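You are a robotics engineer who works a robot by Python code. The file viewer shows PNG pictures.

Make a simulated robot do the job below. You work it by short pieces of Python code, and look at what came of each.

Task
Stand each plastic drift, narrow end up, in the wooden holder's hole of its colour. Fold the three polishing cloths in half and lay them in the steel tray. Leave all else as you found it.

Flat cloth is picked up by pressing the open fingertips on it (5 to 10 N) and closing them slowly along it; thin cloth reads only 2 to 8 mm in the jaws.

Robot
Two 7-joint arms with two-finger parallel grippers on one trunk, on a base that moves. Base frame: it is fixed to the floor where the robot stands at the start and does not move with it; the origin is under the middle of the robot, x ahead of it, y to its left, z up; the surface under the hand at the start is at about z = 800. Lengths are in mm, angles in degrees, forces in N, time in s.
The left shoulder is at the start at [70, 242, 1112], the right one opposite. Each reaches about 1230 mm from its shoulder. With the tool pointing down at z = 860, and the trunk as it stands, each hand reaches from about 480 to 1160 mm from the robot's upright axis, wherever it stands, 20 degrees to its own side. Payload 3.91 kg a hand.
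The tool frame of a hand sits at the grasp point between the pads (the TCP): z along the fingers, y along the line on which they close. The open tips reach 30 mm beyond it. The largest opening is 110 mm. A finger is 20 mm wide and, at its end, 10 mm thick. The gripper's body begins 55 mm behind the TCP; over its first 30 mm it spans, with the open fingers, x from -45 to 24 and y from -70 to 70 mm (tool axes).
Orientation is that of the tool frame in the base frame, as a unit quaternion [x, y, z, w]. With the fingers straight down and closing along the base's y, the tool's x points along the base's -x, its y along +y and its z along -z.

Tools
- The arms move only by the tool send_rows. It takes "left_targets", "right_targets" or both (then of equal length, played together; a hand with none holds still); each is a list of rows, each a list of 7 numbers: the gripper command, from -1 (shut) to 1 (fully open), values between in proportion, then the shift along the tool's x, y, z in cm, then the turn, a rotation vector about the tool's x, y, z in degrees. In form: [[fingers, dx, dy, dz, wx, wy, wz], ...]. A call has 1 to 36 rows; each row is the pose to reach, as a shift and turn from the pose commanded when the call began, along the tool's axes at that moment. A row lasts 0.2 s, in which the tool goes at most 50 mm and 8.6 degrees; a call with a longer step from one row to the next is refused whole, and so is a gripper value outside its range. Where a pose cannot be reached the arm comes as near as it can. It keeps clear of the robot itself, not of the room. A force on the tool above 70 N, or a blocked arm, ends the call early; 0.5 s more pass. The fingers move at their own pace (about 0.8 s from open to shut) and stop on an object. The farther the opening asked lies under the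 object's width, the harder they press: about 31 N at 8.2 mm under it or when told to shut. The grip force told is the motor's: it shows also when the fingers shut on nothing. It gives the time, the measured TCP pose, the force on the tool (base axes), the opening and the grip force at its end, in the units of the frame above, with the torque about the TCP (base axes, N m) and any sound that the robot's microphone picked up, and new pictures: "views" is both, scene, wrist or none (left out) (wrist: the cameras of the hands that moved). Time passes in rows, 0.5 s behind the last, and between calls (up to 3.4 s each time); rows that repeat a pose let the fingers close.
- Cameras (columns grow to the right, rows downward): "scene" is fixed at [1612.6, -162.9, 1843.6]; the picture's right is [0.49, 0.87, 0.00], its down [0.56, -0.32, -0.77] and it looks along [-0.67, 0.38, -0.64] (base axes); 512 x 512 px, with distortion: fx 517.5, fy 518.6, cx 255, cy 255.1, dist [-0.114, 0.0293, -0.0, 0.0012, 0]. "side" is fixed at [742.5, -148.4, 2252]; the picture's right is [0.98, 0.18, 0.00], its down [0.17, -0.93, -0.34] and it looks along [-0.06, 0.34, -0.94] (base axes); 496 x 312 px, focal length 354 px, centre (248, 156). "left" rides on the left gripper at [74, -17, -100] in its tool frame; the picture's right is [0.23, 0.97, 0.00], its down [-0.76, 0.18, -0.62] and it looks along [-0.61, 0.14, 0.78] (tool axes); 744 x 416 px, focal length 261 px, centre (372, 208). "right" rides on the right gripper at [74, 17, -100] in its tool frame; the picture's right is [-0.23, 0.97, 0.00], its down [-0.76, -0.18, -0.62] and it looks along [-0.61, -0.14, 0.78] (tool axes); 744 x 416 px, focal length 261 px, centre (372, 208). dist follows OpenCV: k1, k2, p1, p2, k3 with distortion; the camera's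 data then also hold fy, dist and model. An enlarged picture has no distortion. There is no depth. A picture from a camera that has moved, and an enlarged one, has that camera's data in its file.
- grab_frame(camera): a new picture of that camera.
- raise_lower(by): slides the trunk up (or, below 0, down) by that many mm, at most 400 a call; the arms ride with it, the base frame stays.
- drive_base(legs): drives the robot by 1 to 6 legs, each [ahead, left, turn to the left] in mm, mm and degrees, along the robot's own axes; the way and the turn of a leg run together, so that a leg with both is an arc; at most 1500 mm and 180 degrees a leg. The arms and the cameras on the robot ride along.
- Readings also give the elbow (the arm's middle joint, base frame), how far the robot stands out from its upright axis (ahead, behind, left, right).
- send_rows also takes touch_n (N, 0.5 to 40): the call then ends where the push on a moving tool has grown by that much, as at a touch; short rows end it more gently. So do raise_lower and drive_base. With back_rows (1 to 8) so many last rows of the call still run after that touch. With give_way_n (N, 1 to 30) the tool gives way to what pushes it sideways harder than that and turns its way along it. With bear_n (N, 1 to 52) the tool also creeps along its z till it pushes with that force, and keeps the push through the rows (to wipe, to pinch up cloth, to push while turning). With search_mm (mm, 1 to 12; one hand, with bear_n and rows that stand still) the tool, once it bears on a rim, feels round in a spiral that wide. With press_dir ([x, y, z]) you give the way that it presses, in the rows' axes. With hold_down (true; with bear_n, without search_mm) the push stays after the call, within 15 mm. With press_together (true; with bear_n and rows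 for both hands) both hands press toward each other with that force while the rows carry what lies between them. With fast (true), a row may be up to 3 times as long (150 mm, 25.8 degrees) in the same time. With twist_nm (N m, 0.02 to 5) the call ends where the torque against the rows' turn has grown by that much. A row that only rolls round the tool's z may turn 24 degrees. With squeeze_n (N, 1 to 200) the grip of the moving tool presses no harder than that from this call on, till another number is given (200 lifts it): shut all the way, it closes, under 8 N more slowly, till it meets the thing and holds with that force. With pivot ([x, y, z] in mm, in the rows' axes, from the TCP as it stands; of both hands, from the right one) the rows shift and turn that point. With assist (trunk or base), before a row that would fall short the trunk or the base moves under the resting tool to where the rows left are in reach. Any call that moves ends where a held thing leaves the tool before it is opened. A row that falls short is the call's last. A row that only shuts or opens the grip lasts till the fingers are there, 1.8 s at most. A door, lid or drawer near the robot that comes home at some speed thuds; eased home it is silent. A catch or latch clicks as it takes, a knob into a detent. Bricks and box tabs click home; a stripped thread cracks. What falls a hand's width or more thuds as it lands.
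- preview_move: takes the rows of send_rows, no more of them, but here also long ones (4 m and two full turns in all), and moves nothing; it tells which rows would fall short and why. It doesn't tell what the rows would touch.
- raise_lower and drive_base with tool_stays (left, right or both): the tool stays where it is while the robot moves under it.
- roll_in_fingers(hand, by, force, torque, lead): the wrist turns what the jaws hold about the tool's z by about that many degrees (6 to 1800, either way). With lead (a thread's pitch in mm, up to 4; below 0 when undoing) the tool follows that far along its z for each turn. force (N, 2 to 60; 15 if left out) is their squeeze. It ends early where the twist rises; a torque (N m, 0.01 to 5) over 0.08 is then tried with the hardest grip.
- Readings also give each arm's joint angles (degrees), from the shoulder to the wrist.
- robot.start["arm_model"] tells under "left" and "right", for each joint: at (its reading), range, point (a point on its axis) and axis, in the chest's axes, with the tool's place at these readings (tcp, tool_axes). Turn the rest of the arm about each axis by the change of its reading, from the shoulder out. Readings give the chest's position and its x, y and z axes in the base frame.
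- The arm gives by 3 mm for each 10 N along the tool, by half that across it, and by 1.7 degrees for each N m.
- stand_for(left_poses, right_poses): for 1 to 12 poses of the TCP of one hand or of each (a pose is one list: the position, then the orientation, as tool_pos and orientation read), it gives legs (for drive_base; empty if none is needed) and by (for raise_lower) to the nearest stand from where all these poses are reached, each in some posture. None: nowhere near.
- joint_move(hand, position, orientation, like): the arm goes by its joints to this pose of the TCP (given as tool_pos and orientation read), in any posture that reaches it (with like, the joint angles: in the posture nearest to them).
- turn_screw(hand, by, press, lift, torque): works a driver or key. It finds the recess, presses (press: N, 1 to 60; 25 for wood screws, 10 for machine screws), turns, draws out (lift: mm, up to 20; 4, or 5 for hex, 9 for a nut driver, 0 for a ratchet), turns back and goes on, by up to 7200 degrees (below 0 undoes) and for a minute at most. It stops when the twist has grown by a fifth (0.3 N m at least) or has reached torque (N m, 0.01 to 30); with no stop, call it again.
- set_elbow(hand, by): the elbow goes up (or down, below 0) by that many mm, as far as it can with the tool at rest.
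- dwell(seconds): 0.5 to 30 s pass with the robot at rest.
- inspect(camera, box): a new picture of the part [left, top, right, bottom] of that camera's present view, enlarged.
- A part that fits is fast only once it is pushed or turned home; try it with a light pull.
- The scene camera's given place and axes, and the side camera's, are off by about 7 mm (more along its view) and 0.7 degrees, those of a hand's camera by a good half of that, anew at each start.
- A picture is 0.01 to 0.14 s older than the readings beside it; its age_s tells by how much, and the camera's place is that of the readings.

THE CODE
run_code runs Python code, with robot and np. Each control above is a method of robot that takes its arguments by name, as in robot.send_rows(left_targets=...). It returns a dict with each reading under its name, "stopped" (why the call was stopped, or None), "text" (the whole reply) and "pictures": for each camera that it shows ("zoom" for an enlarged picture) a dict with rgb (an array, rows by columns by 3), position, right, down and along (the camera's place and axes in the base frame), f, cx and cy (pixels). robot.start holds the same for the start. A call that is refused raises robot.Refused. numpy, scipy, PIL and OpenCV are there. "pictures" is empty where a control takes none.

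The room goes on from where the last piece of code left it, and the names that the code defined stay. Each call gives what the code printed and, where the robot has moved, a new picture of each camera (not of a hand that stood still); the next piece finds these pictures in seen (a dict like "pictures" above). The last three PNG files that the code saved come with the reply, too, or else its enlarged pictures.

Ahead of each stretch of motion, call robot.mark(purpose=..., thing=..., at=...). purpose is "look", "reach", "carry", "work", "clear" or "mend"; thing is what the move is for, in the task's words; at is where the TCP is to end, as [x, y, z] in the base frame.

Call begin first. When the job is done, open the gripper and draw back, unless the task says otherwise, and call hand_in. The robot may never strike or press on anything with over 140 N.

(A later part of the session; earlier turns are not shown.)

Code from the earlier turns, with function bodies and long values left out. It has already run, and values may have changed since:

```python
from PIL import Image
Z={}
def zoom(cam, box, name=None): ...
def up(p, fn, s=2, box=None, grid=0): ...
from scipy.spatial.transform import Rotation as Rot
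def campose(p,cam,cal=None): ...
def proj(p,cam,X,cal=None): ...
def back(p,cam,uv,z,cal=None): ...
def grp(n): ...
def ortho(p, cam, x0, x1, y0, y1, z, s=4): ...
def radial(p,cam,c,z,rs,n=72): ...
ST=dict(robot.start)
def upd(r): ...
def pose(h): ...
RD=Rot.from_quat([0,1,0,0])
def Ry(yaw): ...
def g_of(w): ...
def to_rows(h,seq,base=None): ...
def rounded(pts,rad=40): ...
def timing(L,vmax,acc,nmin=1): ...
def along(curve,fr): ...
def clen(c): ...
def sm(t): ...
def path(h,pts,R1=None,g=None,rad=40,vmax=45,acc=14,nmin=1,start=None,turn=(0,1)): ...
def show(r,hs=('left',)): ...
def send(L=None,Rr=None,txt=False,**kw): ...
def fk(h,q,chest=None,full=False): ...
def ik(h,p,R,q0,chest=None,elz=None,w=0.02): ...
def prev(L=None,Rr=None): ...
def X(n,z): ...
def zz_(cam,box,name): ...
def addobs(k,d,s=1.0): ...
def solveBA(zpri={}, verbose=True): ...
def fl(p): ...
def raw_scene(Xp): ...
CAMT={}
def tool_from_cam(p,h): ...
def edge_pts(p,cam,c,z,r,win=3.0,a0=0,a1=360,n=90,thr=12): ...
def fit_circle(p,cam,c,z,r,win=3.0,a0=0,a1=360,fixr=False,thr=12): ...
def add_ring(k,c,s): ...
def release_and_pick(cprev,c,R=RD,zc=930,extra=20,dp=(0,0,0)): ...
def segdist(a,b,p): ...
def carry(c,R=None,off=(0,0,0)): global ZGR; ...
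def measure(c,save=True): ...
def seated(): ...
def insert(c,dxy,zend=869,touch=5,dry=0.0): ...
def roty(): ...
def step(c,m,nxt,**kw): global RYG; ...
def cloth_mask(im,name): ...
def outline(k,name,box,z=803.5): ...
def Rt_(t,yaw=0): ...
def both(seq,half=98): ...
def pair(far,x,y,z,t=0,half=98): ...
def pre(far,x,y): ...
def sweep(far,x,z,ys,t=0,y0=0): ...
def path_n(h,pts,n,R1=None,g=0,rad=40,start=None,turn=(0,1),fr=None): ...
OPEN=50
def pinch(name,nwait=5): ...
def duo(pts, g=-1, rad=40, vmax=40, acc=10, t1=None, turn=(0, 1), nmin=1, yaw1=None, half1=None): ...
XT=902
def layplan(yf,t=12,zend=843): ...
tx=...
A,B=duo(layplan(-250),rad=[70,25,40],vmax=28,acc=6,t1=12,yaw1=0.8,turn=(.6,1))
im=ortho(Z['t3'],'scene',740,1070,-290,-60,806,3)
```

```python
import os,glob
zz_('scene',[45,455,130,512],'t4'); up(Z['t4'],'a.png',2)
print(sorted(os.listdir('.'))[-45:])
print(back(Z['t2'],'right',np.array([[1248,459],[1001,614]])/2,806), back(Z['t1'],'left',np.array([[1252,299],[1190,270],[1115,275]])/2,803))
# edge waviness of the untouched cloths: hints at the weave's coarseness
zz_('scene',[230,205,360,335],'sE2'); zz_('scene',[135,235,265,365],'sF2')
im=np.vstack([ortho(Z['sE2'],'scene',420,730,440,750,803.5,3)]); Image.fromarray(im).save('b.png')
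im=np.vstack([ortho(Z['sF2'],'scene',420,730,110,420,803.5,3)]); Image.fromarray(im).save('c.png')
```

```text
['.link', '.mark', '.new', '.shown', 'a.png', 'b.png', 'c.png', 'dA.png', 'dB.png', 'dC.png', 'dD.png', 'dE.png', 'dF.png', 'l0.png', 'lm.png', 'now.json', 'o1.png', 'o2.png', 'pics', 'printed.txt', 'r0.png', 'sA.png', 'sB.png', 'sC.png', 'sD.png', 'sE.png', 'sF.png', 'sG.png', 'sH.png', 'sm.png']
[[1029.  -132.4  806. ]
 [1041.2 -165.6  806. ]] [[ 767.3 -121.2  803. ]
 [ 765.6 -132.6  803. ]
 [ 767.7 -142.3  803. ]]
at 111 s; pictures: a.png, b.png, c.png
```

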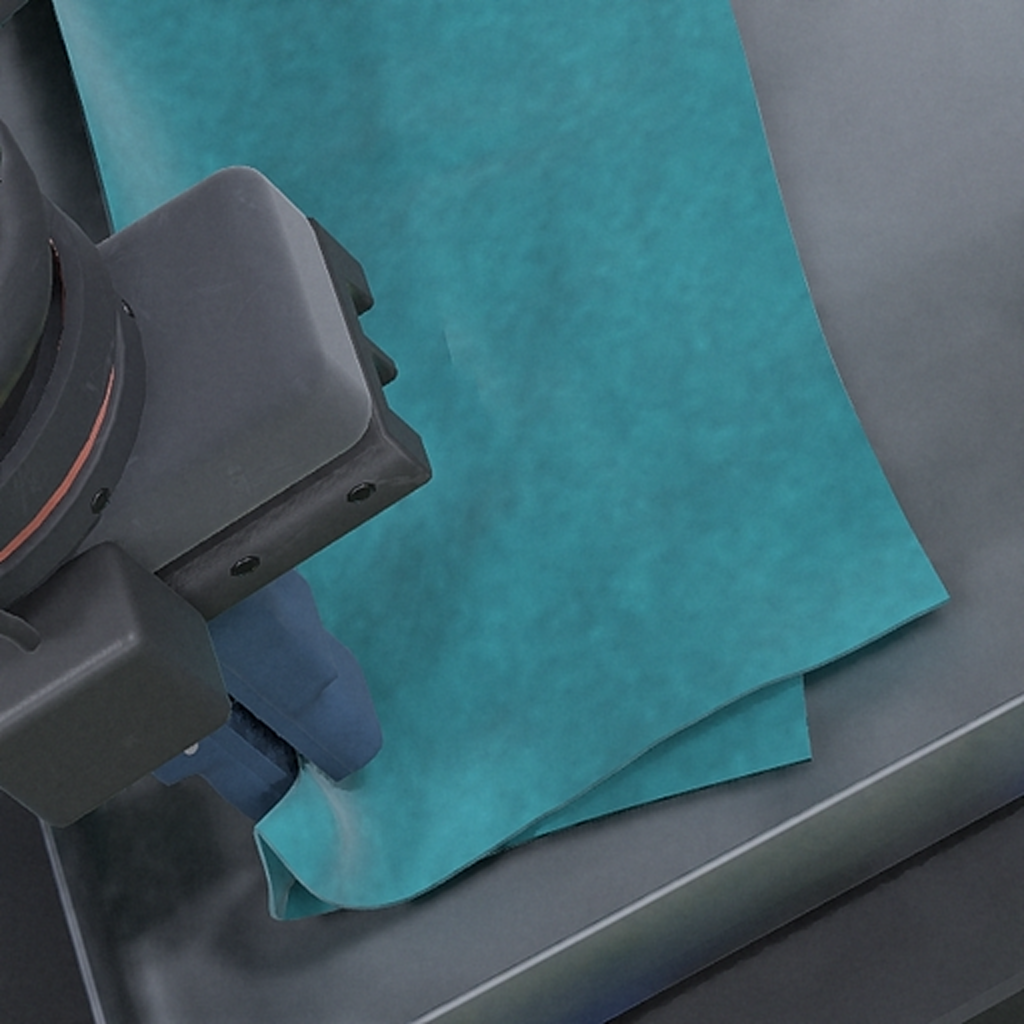

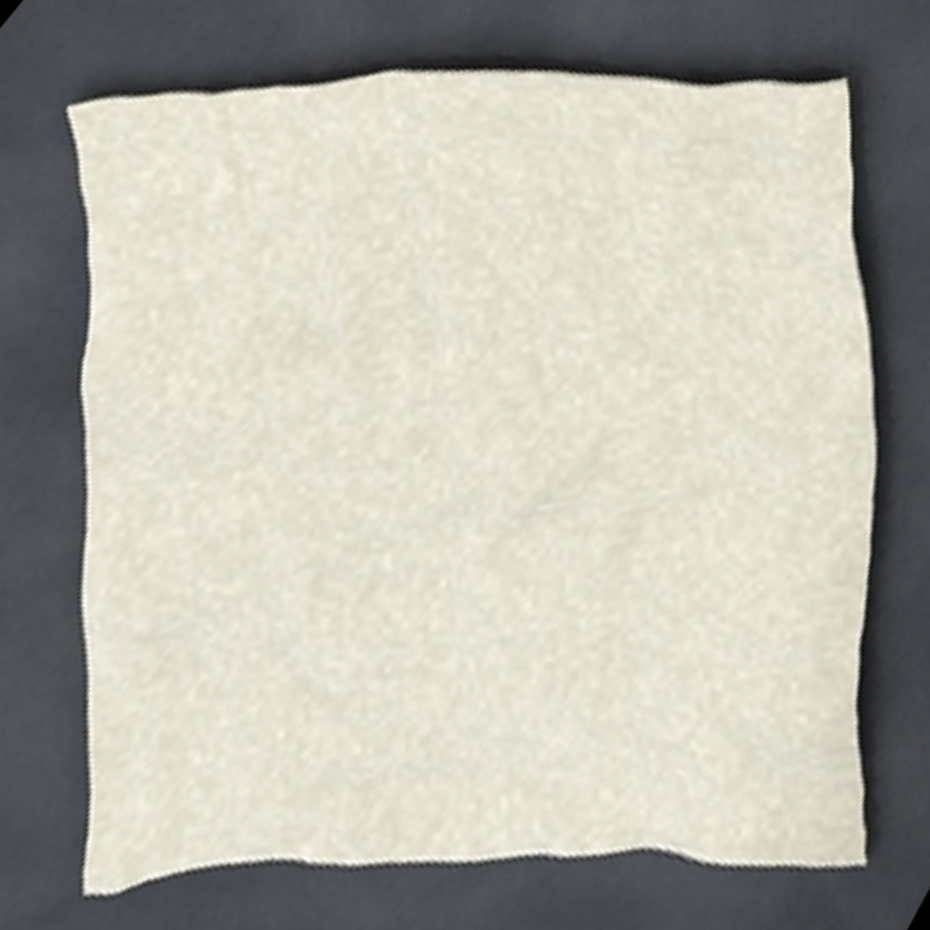

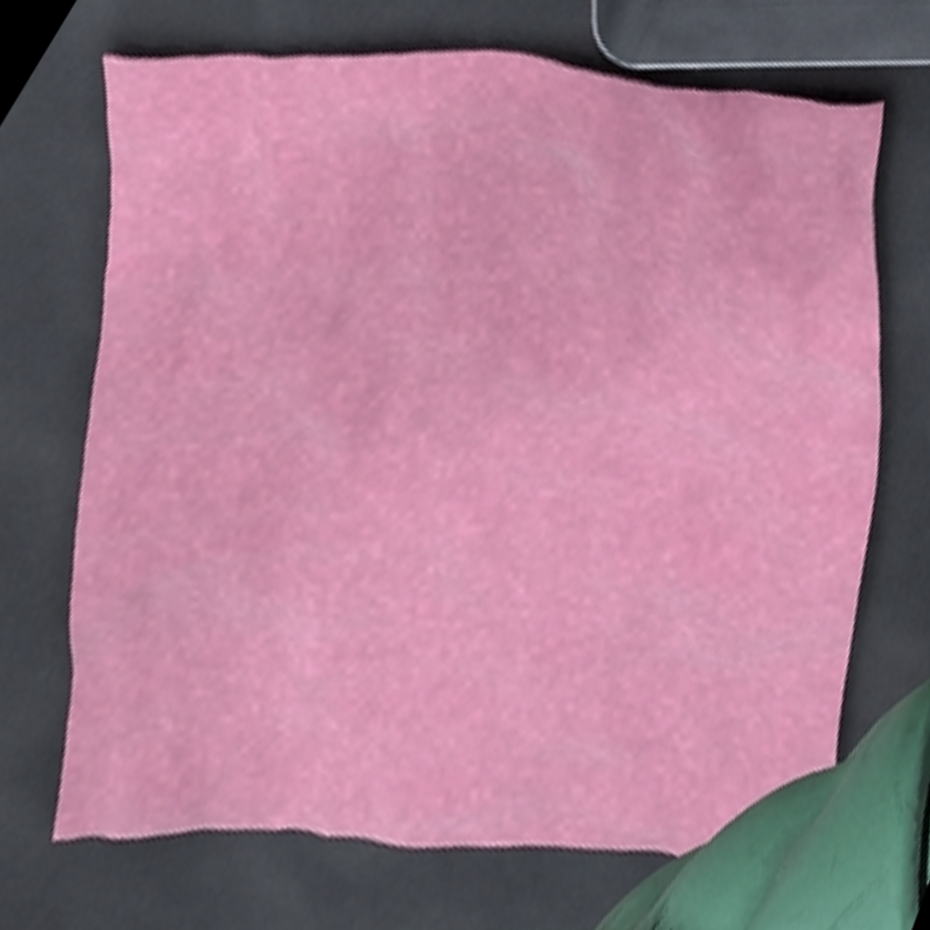

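```python
def tip(h): p,R=pose(h); return p+R.apply([0,0,30])
def at_tip(t,R): return np.asarray(t,float)-R.apply([0,0,30])
def tilt_of(h): return np.degrees(np.arcsin(pose(h)[1].apply([0,0,1])[1]))
def lean(h,t1,d,n,g=-1,yaw=0.8):
    t0=tilt_of(h); T=tip(h); out=[]
    for f in sm(np.arange(1,n+1)/n)*.5+.5*np.arange(1,n+1)/n:
        R=Rt_(t0+(t1-t0)*f,yaw); out.append((at_tip(T+np.array(d)*f,R),R,g))
    return out
print(tip('left'),tip('right'))
for tl in (42,34,26,20):
    A=lean('left',tl,[0,-4,0],7); B=lean('right',42,[0,-4,0],7); print(tl,prev(A,B)[:200])
```

```text
[ 804.6 -245.   813.7] [ 998.9 -241.5  813.2]
42 left hand would fall short: row 3, 4, 5, 6, 7 (row 3: the arm would meet the other arm; short by 2.0 mm and 3.0 degrees; the last pose is in reach with the trunk moved by 50.0 mm; with assist the robo
34 every row is in reach
26 every row is in reach
20 every row is in reach
at 111 s; pictures: scene, side
```

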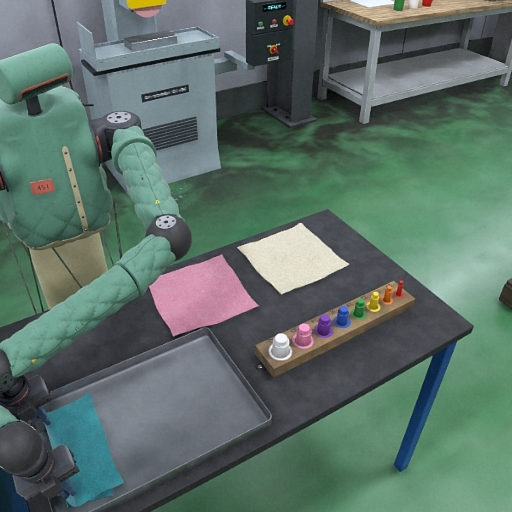

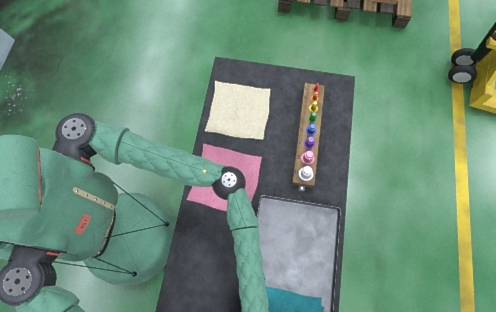

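```python
pr_=robot.grab_frame(camera='right')['pictures']['right']; pl_=robot.grab_frame(camera='left')['pictures']['left']
print('rim by right',back(pr_,'right',np.array([[183,5],[250,120],[314,232]]),830),'by left',back(pl_,'left',np.array([[302,70],[296,240]]),830))
print('table edge',back(pr_,'right',np.array([[88,5],[226,208]]),801))
for z in (0,300,500,700,800):
    print(z,back(robot.start['pictures']['right'],'right',np.array([[2,228],[128,310]]),z)[:,:2].tolist().__repr__()[:0],back(robot.start['pictures']['right'],'right',np.array([[2,228],[128,310]]),z)[:,:2].ravel(),back(Z['sH'],'scene',np.array([[2,835],[55,930]])/2,z)[:,:2].ravel())
```

```text
rim by right [[ 918.6 -285.6  830. ]
 [ 956.2 -283.7  830. ]
 [1021.2 -281.2  830. ]] by left [[ 756.2 -287.6  830. ]
 [ 846.3 -283.9  830. ]]
table edge [[ 908.7 -325.9  801. ]
 [1006.5 -329.9  801. ]]
0  [ 1172.4 -2410.9  2130.5 -2414.1] [ 289.9 -489.4  420.2 -460.9]
300  [ 1035.6 -1784.   1747.6 -1786.3] [ 505.2 -436.4  614.3 -412.5]
500  [  944.5 -1366.   1492.4 -1367.8] [ 648.7 -401.1  743.7 -380.3]
700  [ 853.3 -948.  1237.2 -949.3] [ 792.2 -365.8  873.1 -348.1]
800  [ 807.8 -739.  1109.6 -740. ] [ 864.  -348.1  937.9 -331.9]
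at 111 s; pictures: none, as the robot has not moved
```

```python
p106=dict(robot.start['pictures']['right']); R106=Rot.from_rotvec(np.radians([0.23,0.11,-0.11]))*RD
p106['position']=np.array([679.7,-70.4,1002.8])+R106.apply(CAMT['right'][0]); Rc=R106.as_matrix()@CAMT['right'][1]; p106['right'],p106['down'],p106['along']=Rc.T
for z in (600,700,800,850,900,950,1000):
    print(z,back(robot.start['pictures']['right'],'right',np.array([[2,229],[128,308]]),z)[:,:2].ravel(),back(p106,'right',np.array([[2,268],[108,332]]),z)[:,:2].ravel())
up(robot.start['pictures']['right'],'a.png',2); up(pl_,'b.png',2)
zz_('scene',[0,400,112,512],'t5'); up(Z['t5'],'c.png',1.5)
```

```text
600 [  902.  -1161.4  1352.3 -1146.6] [  958.  -1260.7  1355.2 -1289.6]
700 [ 855.9 -951.7 1226.9 -939.4] [  888.9 -1020.   1207.  -1043.1]
800 [ 809.8 -741.9 1101.5 -732.3] [ 819.8 -779.3 1058.8 -796.6]
850 [ 786.7 -637.  1038.8 -628.7] [ 785.3 -658.9  984.7 -673.4]
900 [ 763.6 -532.1  976.1 -525.1] [ 750.7 -538.5  910.6 -550.2]
950 [ 740.6 -427.2  913.4 -421.5] [ 716.2 -418.2  836.5 -426.9]
1000 [ 717.5 -322.3  850.7 -318. ] [ 681.6 -297.8  762.4 -303.7]
at 111 s; pictures: a.png, b.png, c.png
```

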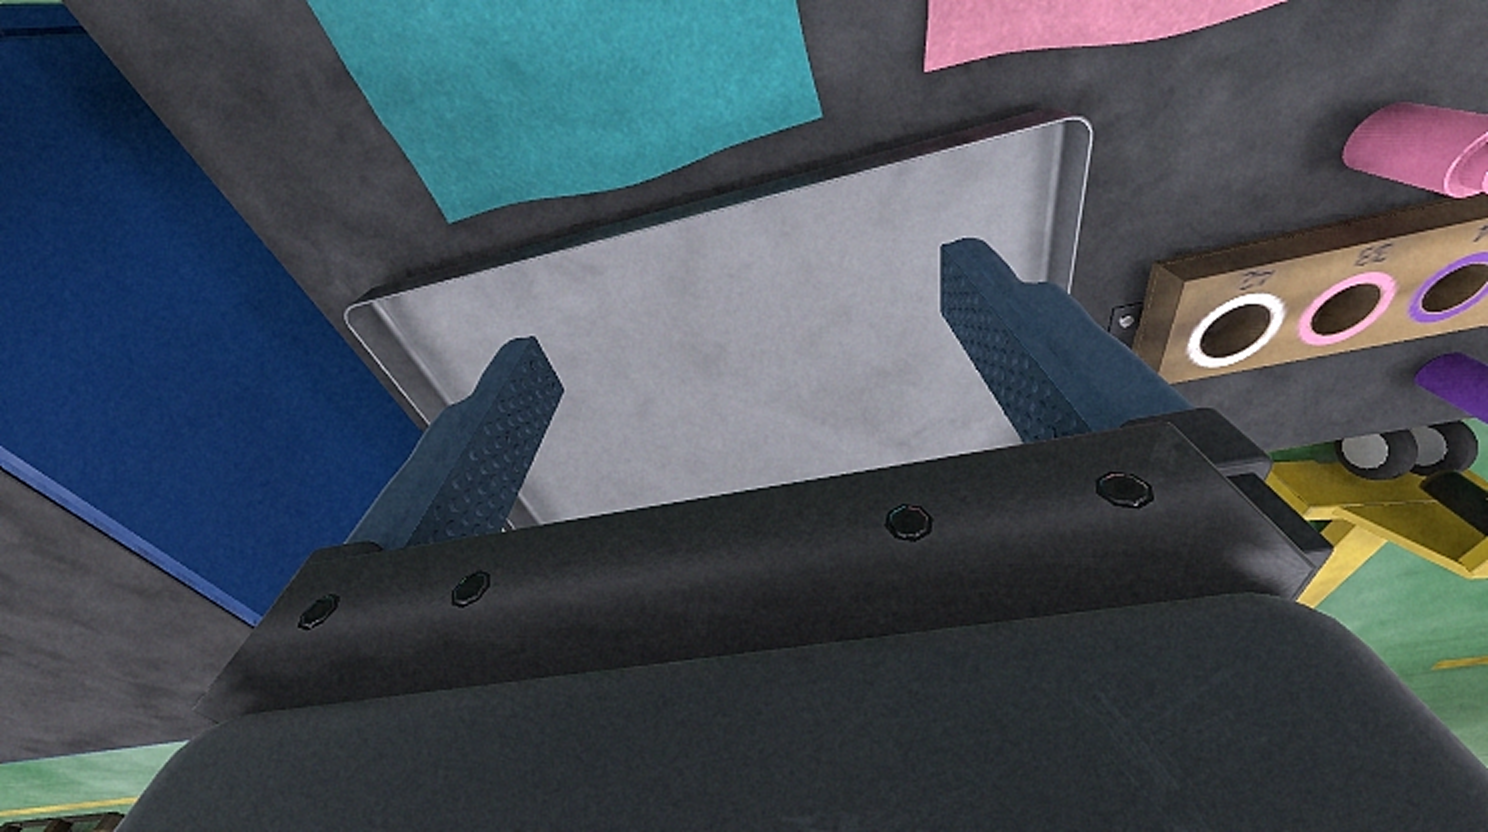

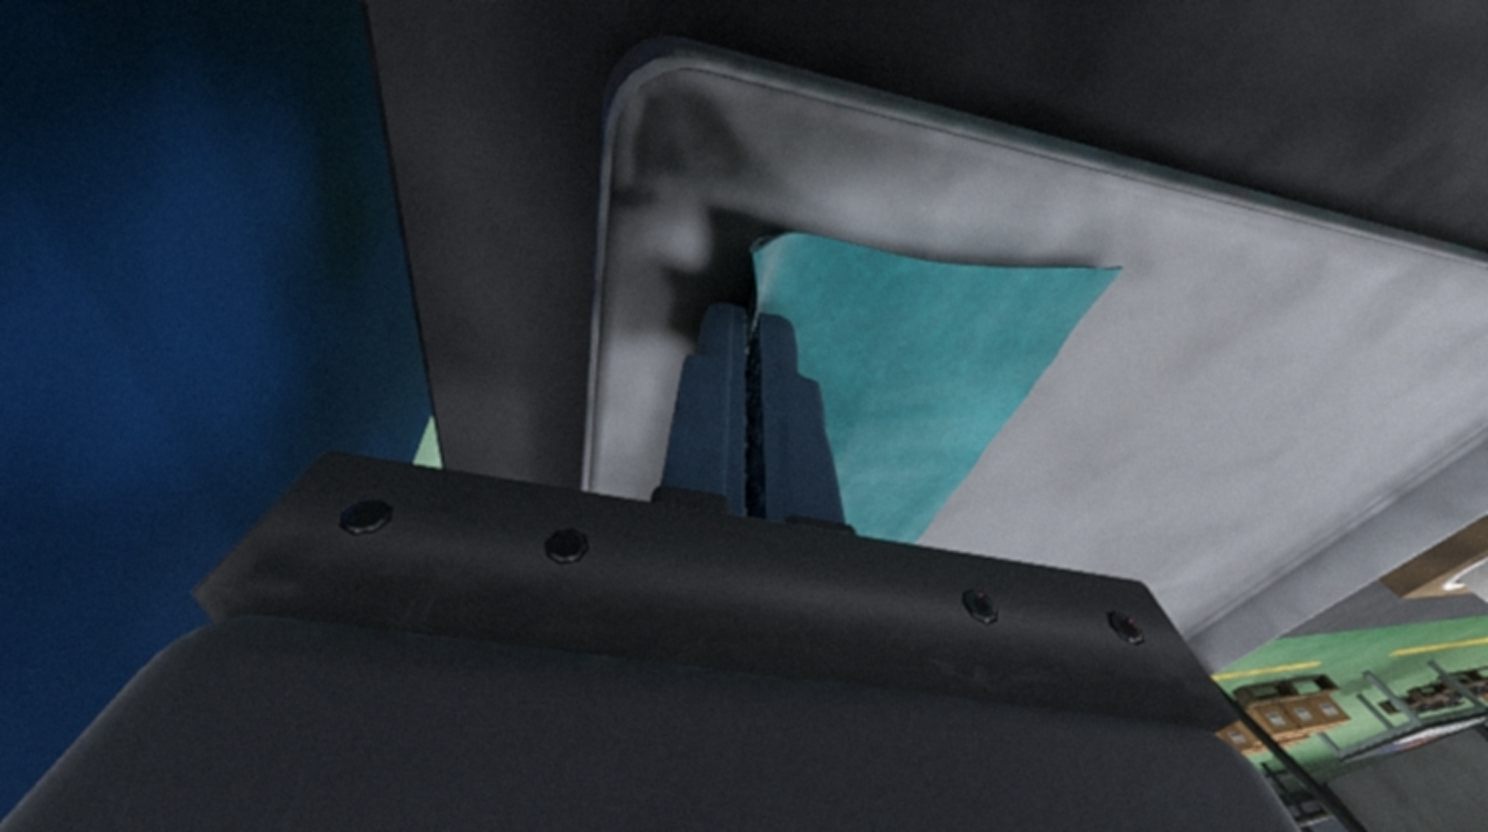

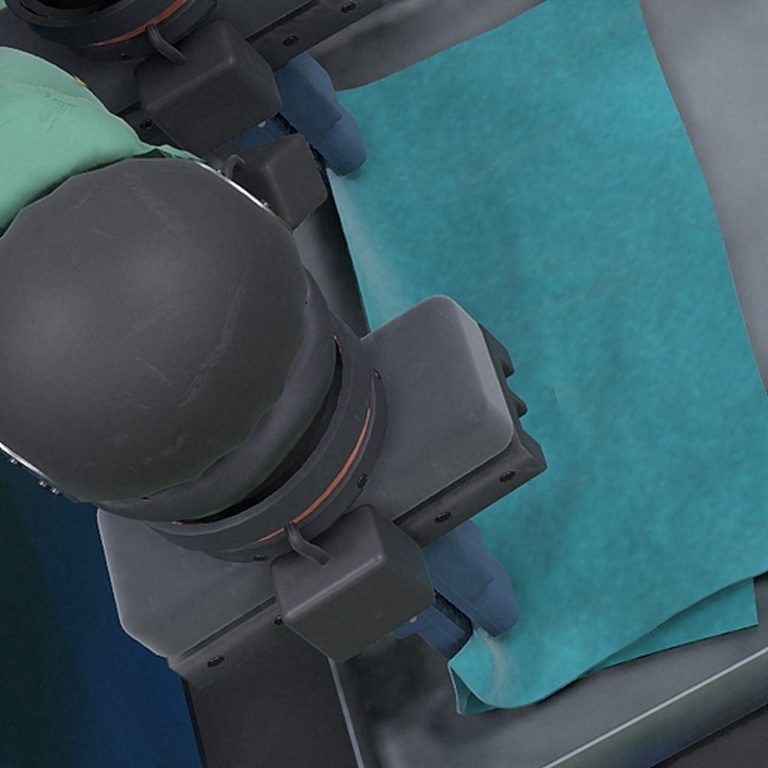

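```python
def ray2(p,cam,uv):
    t,_=campose(p,cam); q=back(p,cam,np.array(uv,float),0); d=(q-t); return t,d/np.linalg.norm(d)
def meet(a,b):
    (t1,d1),(t2,d2)=a,b; s=np.linalg.solve(np.c_[d1[:2],-d2[:2]],(t2-t1)[:2]); return t1+d1*s[0],t2+d2*s[1]
print('far upright edge',meet(ray2(pl_,'left',(211,220)),ray2(pr_,'right',(215,240))))
print('with scene',meet(ray2(pl_,'left',(211,220)),ray2(Z['sH'],'scene',(1,417))),meet(ray2(pr_,'right',(215,240)),ray2(Z['sH'],'scene',(1,417))))
print('elbows',ST['right_elbow'],ST['left_elbow'])
for t in (12,25,32,42):
    R=Rt_(t,.8); q,e,el=ik('right',at_tip(tip('right'),R),R,ST['right_joint angles']); pts=fk('right',q,full=True)[2]; print(t,q,el,pts[5])
```

```text
far upright edge (array([1095.5, -418.6,  555. ]), array([1095.5, -418.6,  699.5]))
with scene (array([ 883. , -343.2,  777.8]), array([ 883. , -343.2,  827.4])) (array([ 993.9, -315.9,  848.5]), array([ 993.9, -315.9,  981.8]))
elbows [539.0, -508.0, 1052.0] [607.0, 178.0, 1074.0]
12 [  82.4   32.   -83.9   62.4  -86.6   83.  -151.4] [ 549.4 -505.8 1043.5] [ 999.5 -287.3 1028.3]
25 [  78.6   34.   -77.9   61.2  -78.7   79.8 -156.7] [ 536.  -522.  1017.7] [1000.1 -334.5 1012.5]
32 [  76.3   34.6  -74.5   60.1  -74.2   78.7 -159.7] [ 529.4 -527.4 1002. ] [1000.5 -358.1  999.6]
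42 [  72.7   34.9  -69.4   58.3  -67.8   77.8 -164.3] [ 521.  -530.9  977.9] [1000.9 -388.7  976.6]
at 111 s; pictures: none, as the robot has not moved
```

```python
def duo_tip(keys,vmax=24,acc=6,rad=25,g=-1,half=None):
    # keys: (x,y,z,tilt,yaw) of the middle between the fingertips; tilt and yaw are blended along the way
    TL,TR=tip('left'),tip('right'); mid=(TL+TR)/2; d=(TR-TL)/2; h0=np.linalg.norm(d[:2])
    yaw0=np.degrees(np.arctan2(d[1],d[0]))
    K=np.array([[*mid,(tilt_of('left')+tilt_of('right'))/2,yaw0]]+[list(k) for k in keys],float)
    s=np.r_[0,np.cumsum(np.linalg.norm(np.diff(K[:,:3],axis=0),axis=1))]; s/=s[-1]
    c=rounded(K[:,:3],rad); nmin=1
    while True:
        fr=timing(clen(c),vmax,acc,nmin); T=np.interp(fr,s,K[:,3])
        if np.abs(np.diff(np.r_[K[0,3],T])).max()<7.5: break
        nmin=len(fr)+1
    Y=np.interp(fr,s,K[:,4]); A=[];B=[]
    for m_,t,y,f in zip(along(c,fr),T,Y,fr):
        R=Rt_(t,y); hh=h0 if half is None else h0+(half-h0)*min(1,2*f)
        dd=np.array([hh*np.cos(np.radians(y)),hh*np.sin(np.radians(y)),d[2]*(1-f)])
        A.append((at_tip(m_-dd,R),R,g)); B.append((at_tip(m_+dd,R),R,g))
    return A,B
def cab_clear(B,h='right',dy=0):
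    q=np.array(ST[h+'_joint angles']); worst=(1e9,)
    for p,R,_ in B:
        q,e,el=ik(h,np.asarray(p),R,q); pts=fk(h,q,full=True)[2]
        S=np.vstack([np.linspace(pts[1],pts[3],12),np.linspace(pts[3],pts[5],12)])
        dd=np.linalg.norm(np.c_[np.maximum(0,np.maximum(430-S[:,0],S[:,0]-1100)),np.maximum(0,S[:,1]+415),np.maximum(0,S[:,2]-955)],axis=1).min()-58
        if dd<worst[0]: worst=(round(dd),np.asarray(p).round(),el.round())
    return worst,el
A,B=duo_tip([(XT,-256,905,4,.8),(XT,-266,952,-4,.8),(XT,-252,928,-10,.8),(XT,-215,904,-20,.8),(XT,-160,852,-40,.8),(XT,-122,815,-45,.8)],vmax=20,acc=6,rad=[25,10,12,25,25])
print(len(A)); print([ (a[0]+a[1].apply([0,0,30]))[1:].round().tolist() for a in A])
print(prev(A,B)[:300]); print(cab_clear(B),cab_clear(A,'left')[1])
```

```text
20
[[-246.0, 818.0], [-247.0, 828.0], [-249.0, 843.0], [-252.0, 863.0], [-254.0, 882.0], [-257.0, 901.0], [-261.0, 920.0], [-265.0, 939.0], [-259.0, 938.0], [-247.0, 924.0], [-230.0, 913.0], [-215.0, 901.0], [-200.0, 889.0], [-186.0, 875.0], [-172.0, 862.0], [-158.0, 848.0], [-143.0, 835.0], [-133.0, 824.0], [-126.0, 817.0], [-123.0, 815.0]]
every row is in reach
((28, array([ 999., -248.,  847.]), array([ 550., -506., 1046.])), array([ 616.8, -269. , 1087.9])) [531.3 448.4 909.5]
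at 111 s; pictures: scene, side
```

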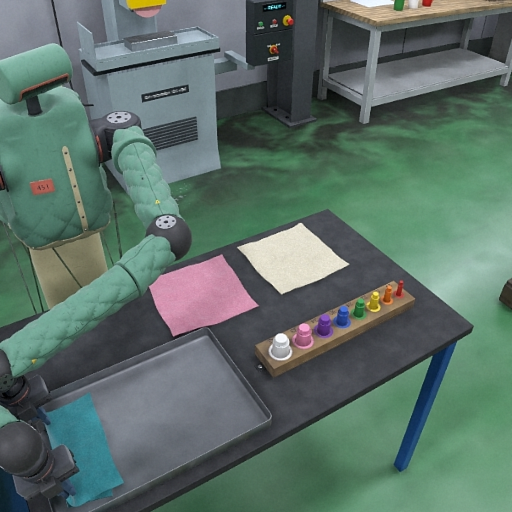

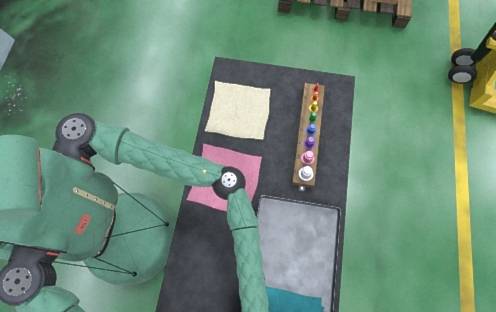

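```python
A,B=duo_tip([(XT,-252,905,2,.8),(XT,-264,950,-6,.8)],vmax=24,acc=7)
robot.mark(purpose='mend',thing='teal polishing cloth',at=fl(A[-1][0]))
r=send(A,B); print(ST['left_elbow'],ST['right_elbow'])
zz_('scene',[0,370,140,510],'t5'); up(Z['t5'],'c.png',2)
```

```text
left [ 805.5 -262.7  980.3] rot [-5.73, 0.23, 0.92] F [0.5, 0.0, -0.2] M [0.0, -0.03, 0.01] w 2.4 gf 12.3 q [90.0, 1.8, -82.2, 75.0, 89.1, -91.8, 74.0]
right [1000.1 -259.   980.1] rot [-6.31, 0.23, 1.03] F [-0.8, 0.3, 0.0] M [-0.03, 0.01, 0.0] w 2.4 gf 6.1 q [94.7, 30.4, -90.4, 64.6, -92.9, 96.7, -147.3]
stopped: None | t 113.7
  >> left joints allow a turn about the tool's z of: [230.0, -70.0] / right joints allow a turn about the tool's z of: [320.0, -20.0]
[612.0, 222.0, 1116.0] [553.0, -485.0, 1150.0]
at 114 s; pictures: scene, right, left, side, c.png
```

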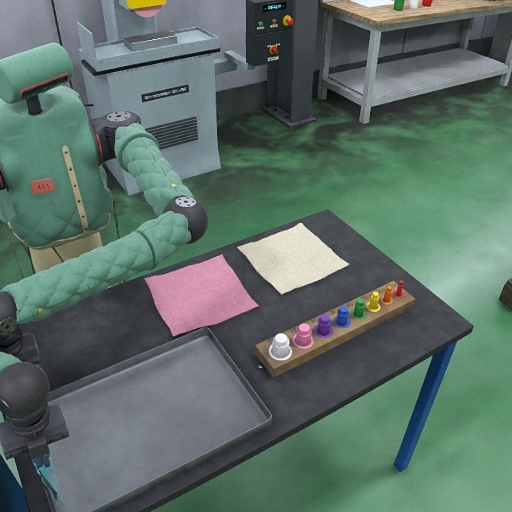

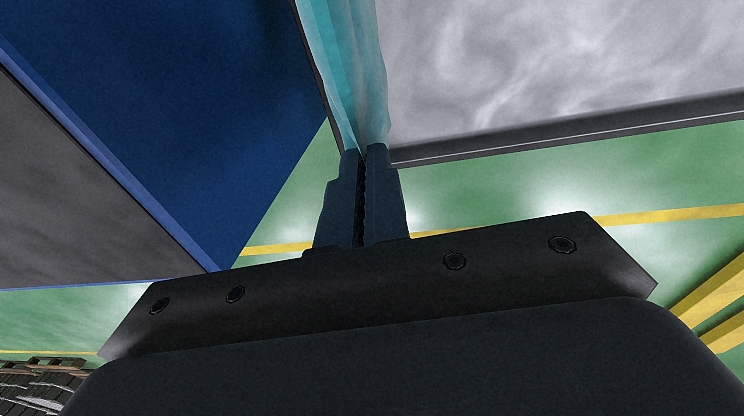

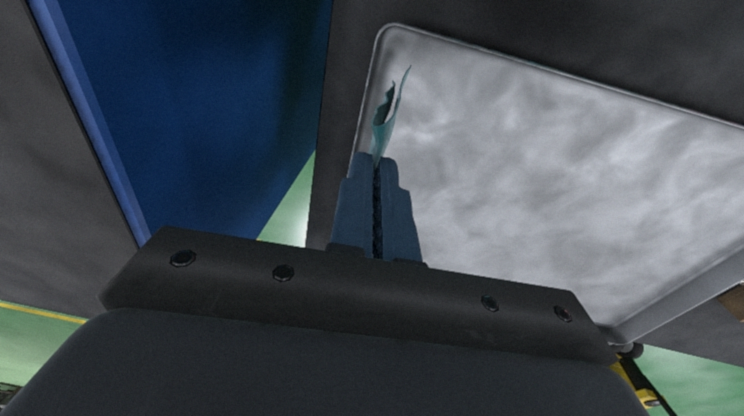

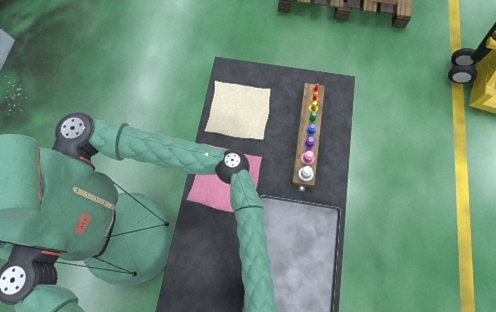

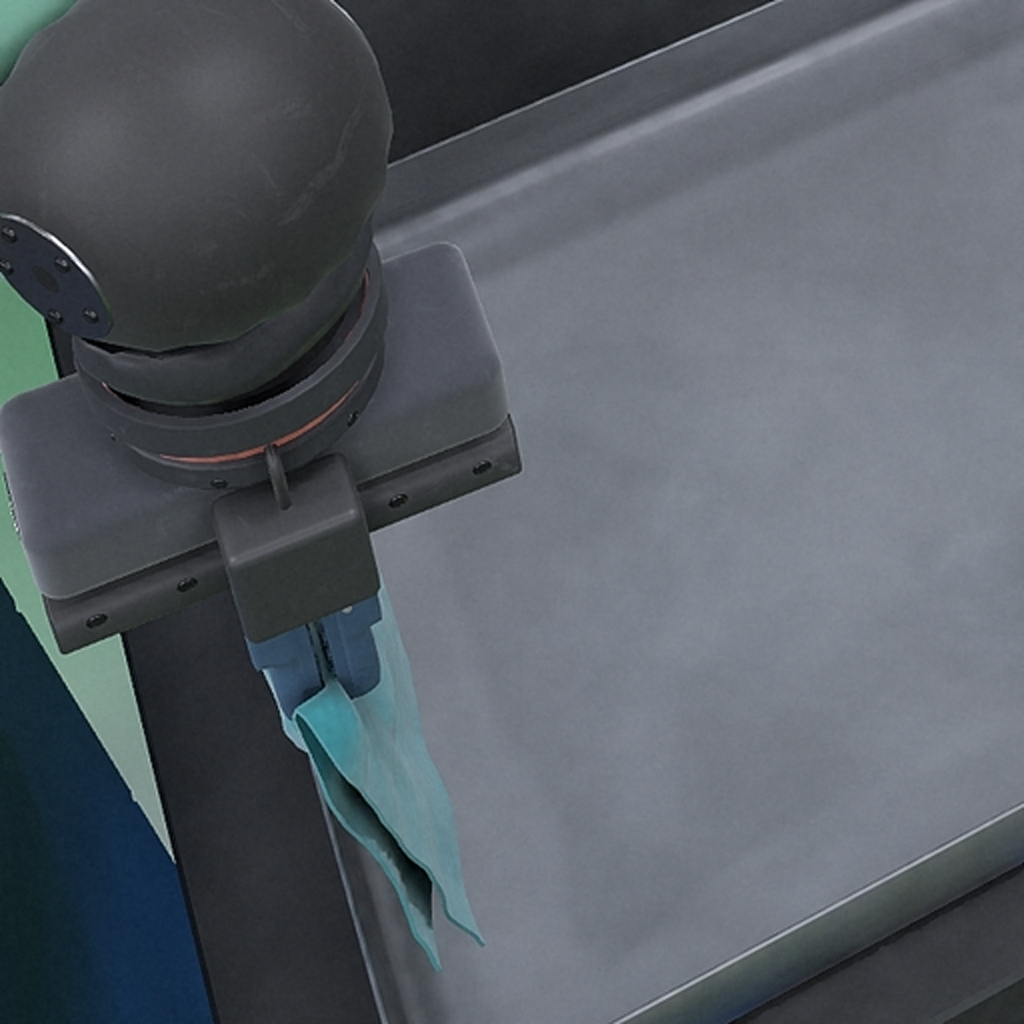

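```python
for h in ('left','right'):
    f=robot.grab_frame(camera=h)['pictures'][h]; print(h,tool_from_cam(f,h)[0],pose(h)[0],tip(h),round(tilt_of(h),1))
A,B=duo_tip([(XT,-252,930,-10,.8),(XT,-215,906,-20,.8),(XT,-160,853,-39,.8),(XT,-122,816,-43,.8)],vmax=18,acc=5,rad=[12,25,25])
print(len(A)); print([ (a[0]+a[1].apply([0,0,30]))[1:].round().tolist() for a in A])
print(prev(A,B)[:300]); print(cab_clear(B),cab_clear(A,'left')[1])
```

```text
left [ 805.5 -262.7  980.2] [ 805.5 -262.7  980.3] [ 805.4 -265.7  950.5] -5.7
right [1000.  -259.2  980.1] [1000.1 -259.   980.1] [1000.  -262.3  950.3] -6.3
15
[[-264.0, 948.0], [-260.0, 941.0], [-252.0, 931.0], [-239.0, 921.0], [-225.0, 911.0], [-212.0, 901.0], [-199.0, 890.0], [-187.0, 878.0], [-175.0, 867.0], [-163.0, 855.0], [-151.0, 843.0], [-139.0, 832.0], [-131.0, 823.0], [-125.0, 818.0], [-123.0, 816.0]]
every row is in reach
((117, array([ 999., -244.,  960.]), array([ 570., -470., 1137.])), array([ 617.1, -275.2, 1092.6])) [536.7 447.1 920.7]
at 115 s; pictures: scene, side
```

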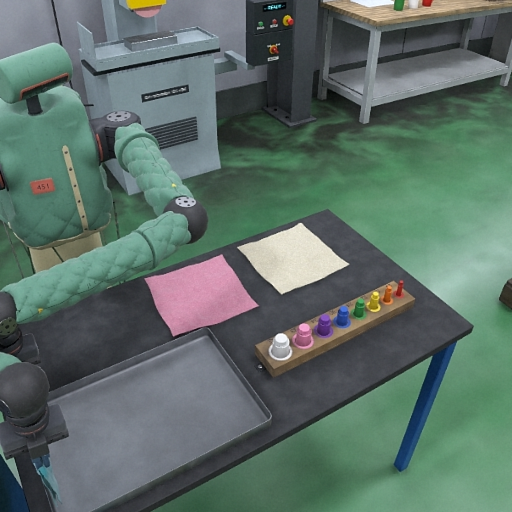

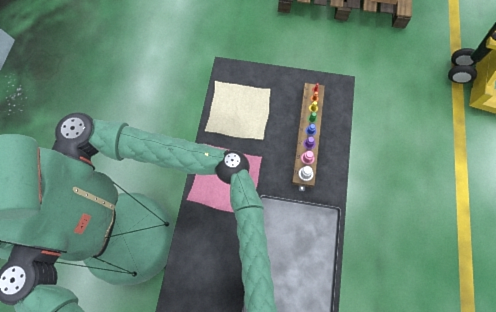

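```python
A,B=duo_tip([(XT,-245,926,-9,.8),(XT,-200,915,-16,.8),(XT,-165,893,-26,.8),(XT,-135,852,-39,.8),(XT,-118,816,-43,.8)],vmax=18,acc=5,rad=[12,20,20,20])
tx=prev(A,B); print(len(A),tx[:200],cab_clear(B),cab_clear(A,'left')[1])
if 'every row' in tx:
    robot.mark(purpose='carry',thing='teal polishing cloth',at=fl(A[-1][0]))
    r=send(A,B); print(ST['left_elbow'],ST['right_elbow'],tip('left'),tip('right'))
    zz_('scene',[10,350,170,510],'t3'); up(Z['t3'],'c.png',2)
```

```text
15 every row is in reach ((115, array([ 999., -242.,  961.]), array([ 570., -472., 1135.])), array([ 617.3, -271.2, 1093.2])) [535.5 450.4 921.5]
left [804.6 -99.5 837.7] rot [-43.18, -0.23, 0.94] F [1.0, 1.0, 0.1] M [-0.07, 0.05, -0.03] w 2.4 gf 12.4 q [66.6, 26.7, -71.3, 94.4, 89.6, -60.1, 59.5]
right [999.6 -95.9 838.1] rot [-43.07, -0.12, 0.82] F [-1.0, 1.0, -0.7] M [-0.14, -0.02, 0.01] w 2.4 gf 6.1 q [90.6, 7.4, -108.5, 52.9, -109.6, 105.5, -137.1]
stopped: None | t 119.4
  >> left joints allow a turn about the tool's z of: [230.0, -80.0] / right joints allow a turn about the tool's z of: [310.0, -30.0]
[533.0, 454.0, 924.0] [611.0, -278.0, 1105.0] [ 804.9 -120.   815.8] [ 999.8 -116.4  816.2]
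at 120 s; pictures: scene, right, left, side, c.png
```

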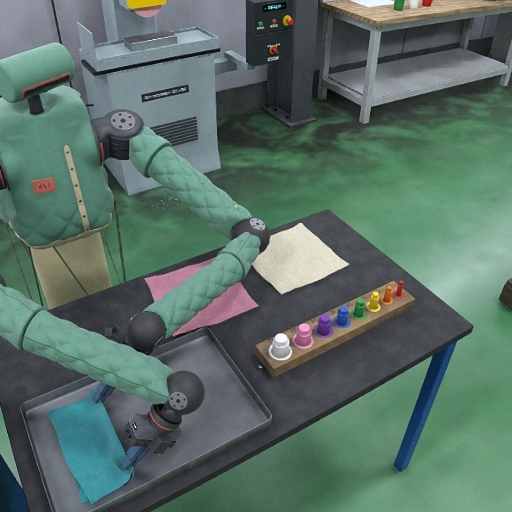

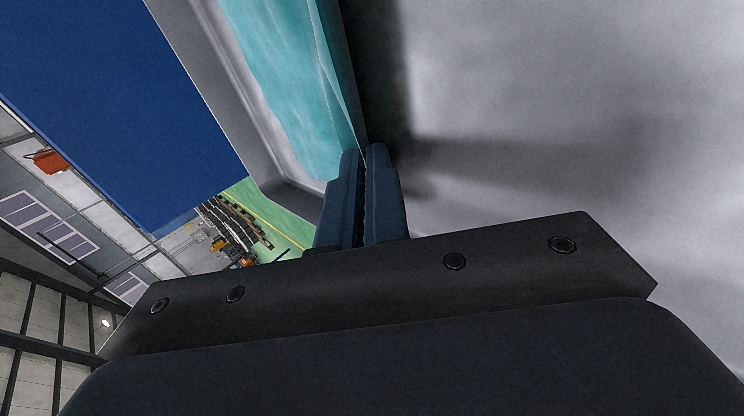

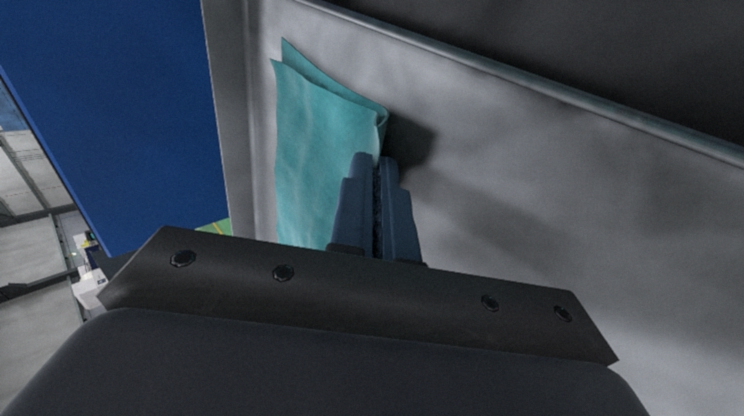

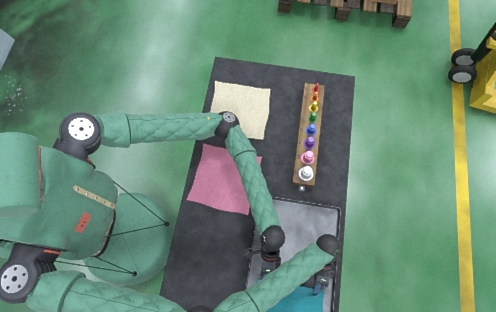

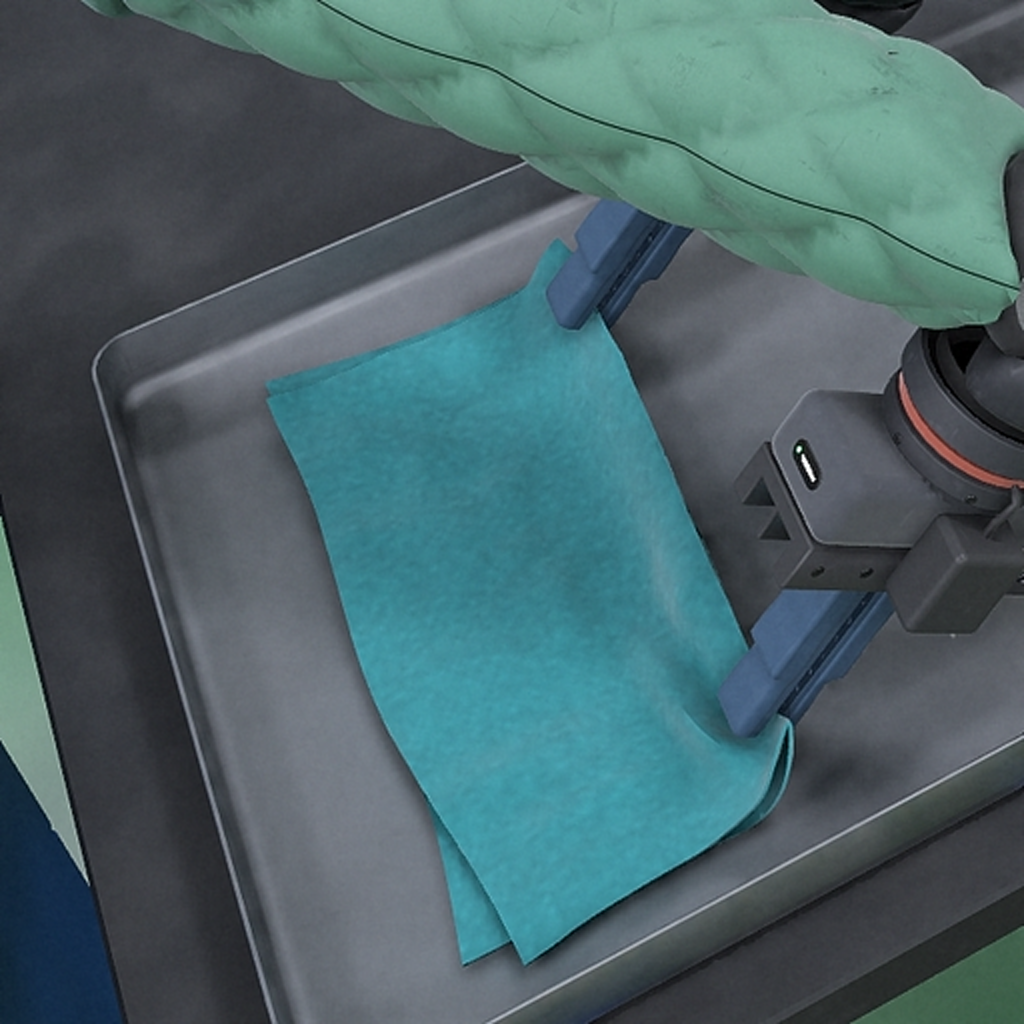

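```python
q=back(Z['t3'],'scene',np.array([[268,400],[266,381],[527,966],[463,964]])/2,805); print(q,np.linalg.norm(q[0]-q[1]),np.linalg.norm(q[2]-q[3]))
im=ortho(Z['t3'],'scene',740,1070,-295,-60,805,3); Image.fromarray(im).save('c.png')
```

```text
[[ 775.9 -234.8  805. ]
 [ 766.8 -233.5  805. ]
 [1041.  -209.7  805. ]
 [1029.6 -228.   805. ]] 9.18898403937675 21.568689010280703
at 120 s; pictures: c.png
```

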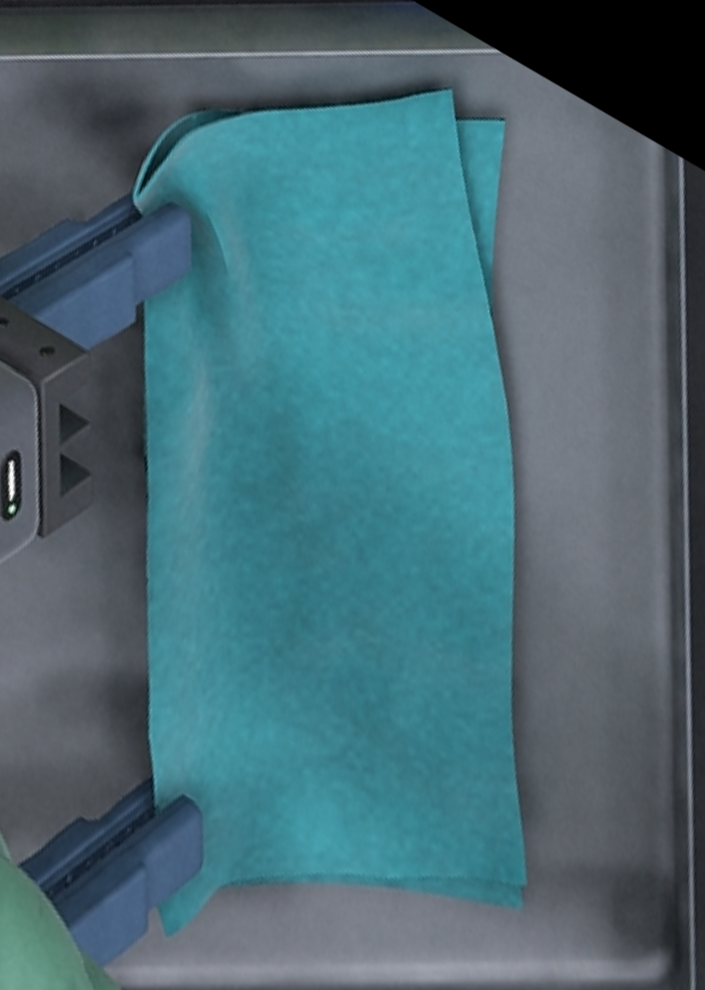

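```python
def release_then(keys,half,sgn):
    # sgn=+1: hands lean toward +y. Open with the lower finger kept still, slide out level, then go on through keys
    out={}; T0=(tip('left')+tip('right'))/2; t0=(tilt_of('left')+tilt_of('right'))/2
    first=[(T0[0],T0[1]+sgn*22,T0[2]+9,t0,.8)]
    A,B=duo_tip(first+keys,vmax=42,acc=8,rad=[12]+[45]*(len(keys)-1),half=half)
    res=[]
    for h,S in (('left',A),('right',B)):
        p,R=pose(h); sh=R.apply([0,-sgn*6,0])
        S2=[(p+sh*.5,R,g_of(16)),(p+sh,R,g_of(16))]
        for i,(q,Rq,_) in enumerate(S):
            S2.append((q+sh*max(0,1-i/5),Rq,g_of(16) if i<6 else g_of(OPEN)))
        res.append(S2)
    return res
A,B=release_then([(870,-30,885,-28,0),(590,250,880,-3,-4.2),(580.5,262.7,845,0,-4.2),(580.5,262.7,807,0,-4.2)],100.8,1)
print(len(A),A[-1][0],B[-1][0]); print([ (a[0]+a[1].apply([0,0,30])).round().tolist() for a in A])
tx=prev(A,B); print(tx[:300],cab_clear(B),cab_clear(A,'left')[1])
```

```text
21 [480.  270.1 837. ] [681.  255.3 837. ]
[[805.0, -122.0, 818.0], [805.0, -124.0, 820.0], [805.0, -119.0, 822.0], [804.0, -106.0, 827.0], [799.0, -88.0, 838.0], [788.0, -67.0, 855.0], [773.0, -38.0, 875.0], [747.0, -6.0, 884.0], [718.0, 24.0, 884.0], [688.0, 54.0, 883.0], [658.0, 84.0, 883.0], [629.0, 114.0, 882.0], [600.0, 144.0, 882.0], [571.0, 174.0, 881.0], [541.0, 204.0, 881.0], [512.0, 234.0, 880.0], [489.0, 259.0, 870.0], [482.0, 268.0, 845.0], [480.0, 270.0, 824.0], [480.0, 270.0, 812.0], [480.0, 270.0, 807.0]]
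every row is in reach ((132, array([681., 255., 837.]), array([ 612., -240., 1029.])), array([ 611.6, -240.5, 1029.1])) [ 290.2  733.  1044.7]
at 120 s; pictures: scene, side
```

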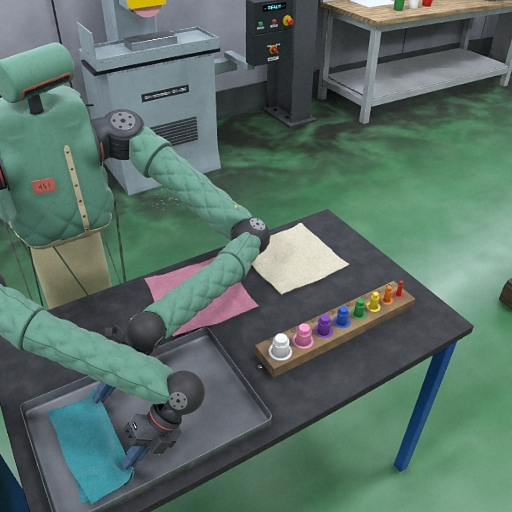

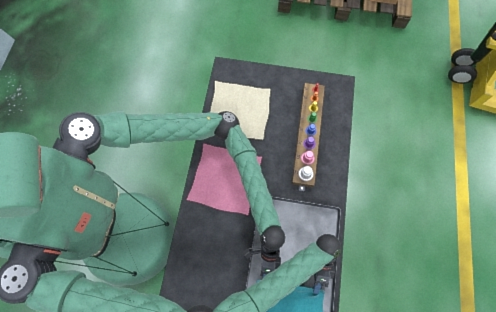

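```python
def release_then(keys,half,sgn,gend=None):
    T0=(tip('left')+tip('right'))/2; t0=(tilt_of('left')+tilt_of('right'))/2
    A,B=duo_tip([(T0[0],T0[1]+sgn*22,T0[2]+10,t0,.8)]+keys,vmax=42,acc=8,rad=[12]+[45]*(len(keys)-1),half=half)
    return [[(*pose(h),g_of(12))]+[(q,Rq,g_of(12) if i<4 else g_of(gend or OPEN)) for i,(q,Rq,_) in enumerate(S)] for h,S in (('left',A),('right',B))]
A,B=release_then([(870,-30,885,-28,0),(590,250,880,-3,-4.2),(580.5,262.7,845,0,-4.2),(580.5,262.7,807,0,-4.2)],100.8,1)
robot.mark(purpose='reach',thing='pink polishing cloth',at=fl(A[-1][0]))
r=send(A,B); print(ST['left_elbow'],ST['right_elbow'])
zz_('scene',[10,350,170,510],'t3'); up(Z['t3'],'c.png',2)
```

```text
left [480.7 271.7 834.3] rot [-0.34, -0.34, -4.36] F [0.2, -0.2, 0.1] M [0.02, 0.04, 0.01] w 50.4 gf 0.0 q [72.0, 69.1, -82.7, 142.2, 77.8, -88.8, 68.4]
right [681.1 255.8 837.7] rot [0.11, 0.0, -4.36] F [-0.4, 0.3, 0.2] M [-0.03, -0.05, -0.01] w 50.4 gf 0.0 q [85.0, 4.2, -92.4, 91.1, -95.5, 87.0, -88.4]
stopped: None | t 124.2
  >> left joints allow a turn about the tool's z of: [240.0, -100.0] / right joints allow a turn about the tool's z of: [270.0, -80.0]
[288.0, 735.0, 1045.0] [610.0, -245.0, 1062.0]
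at 124 s; pictures: scene, right, left, side, c.png
```

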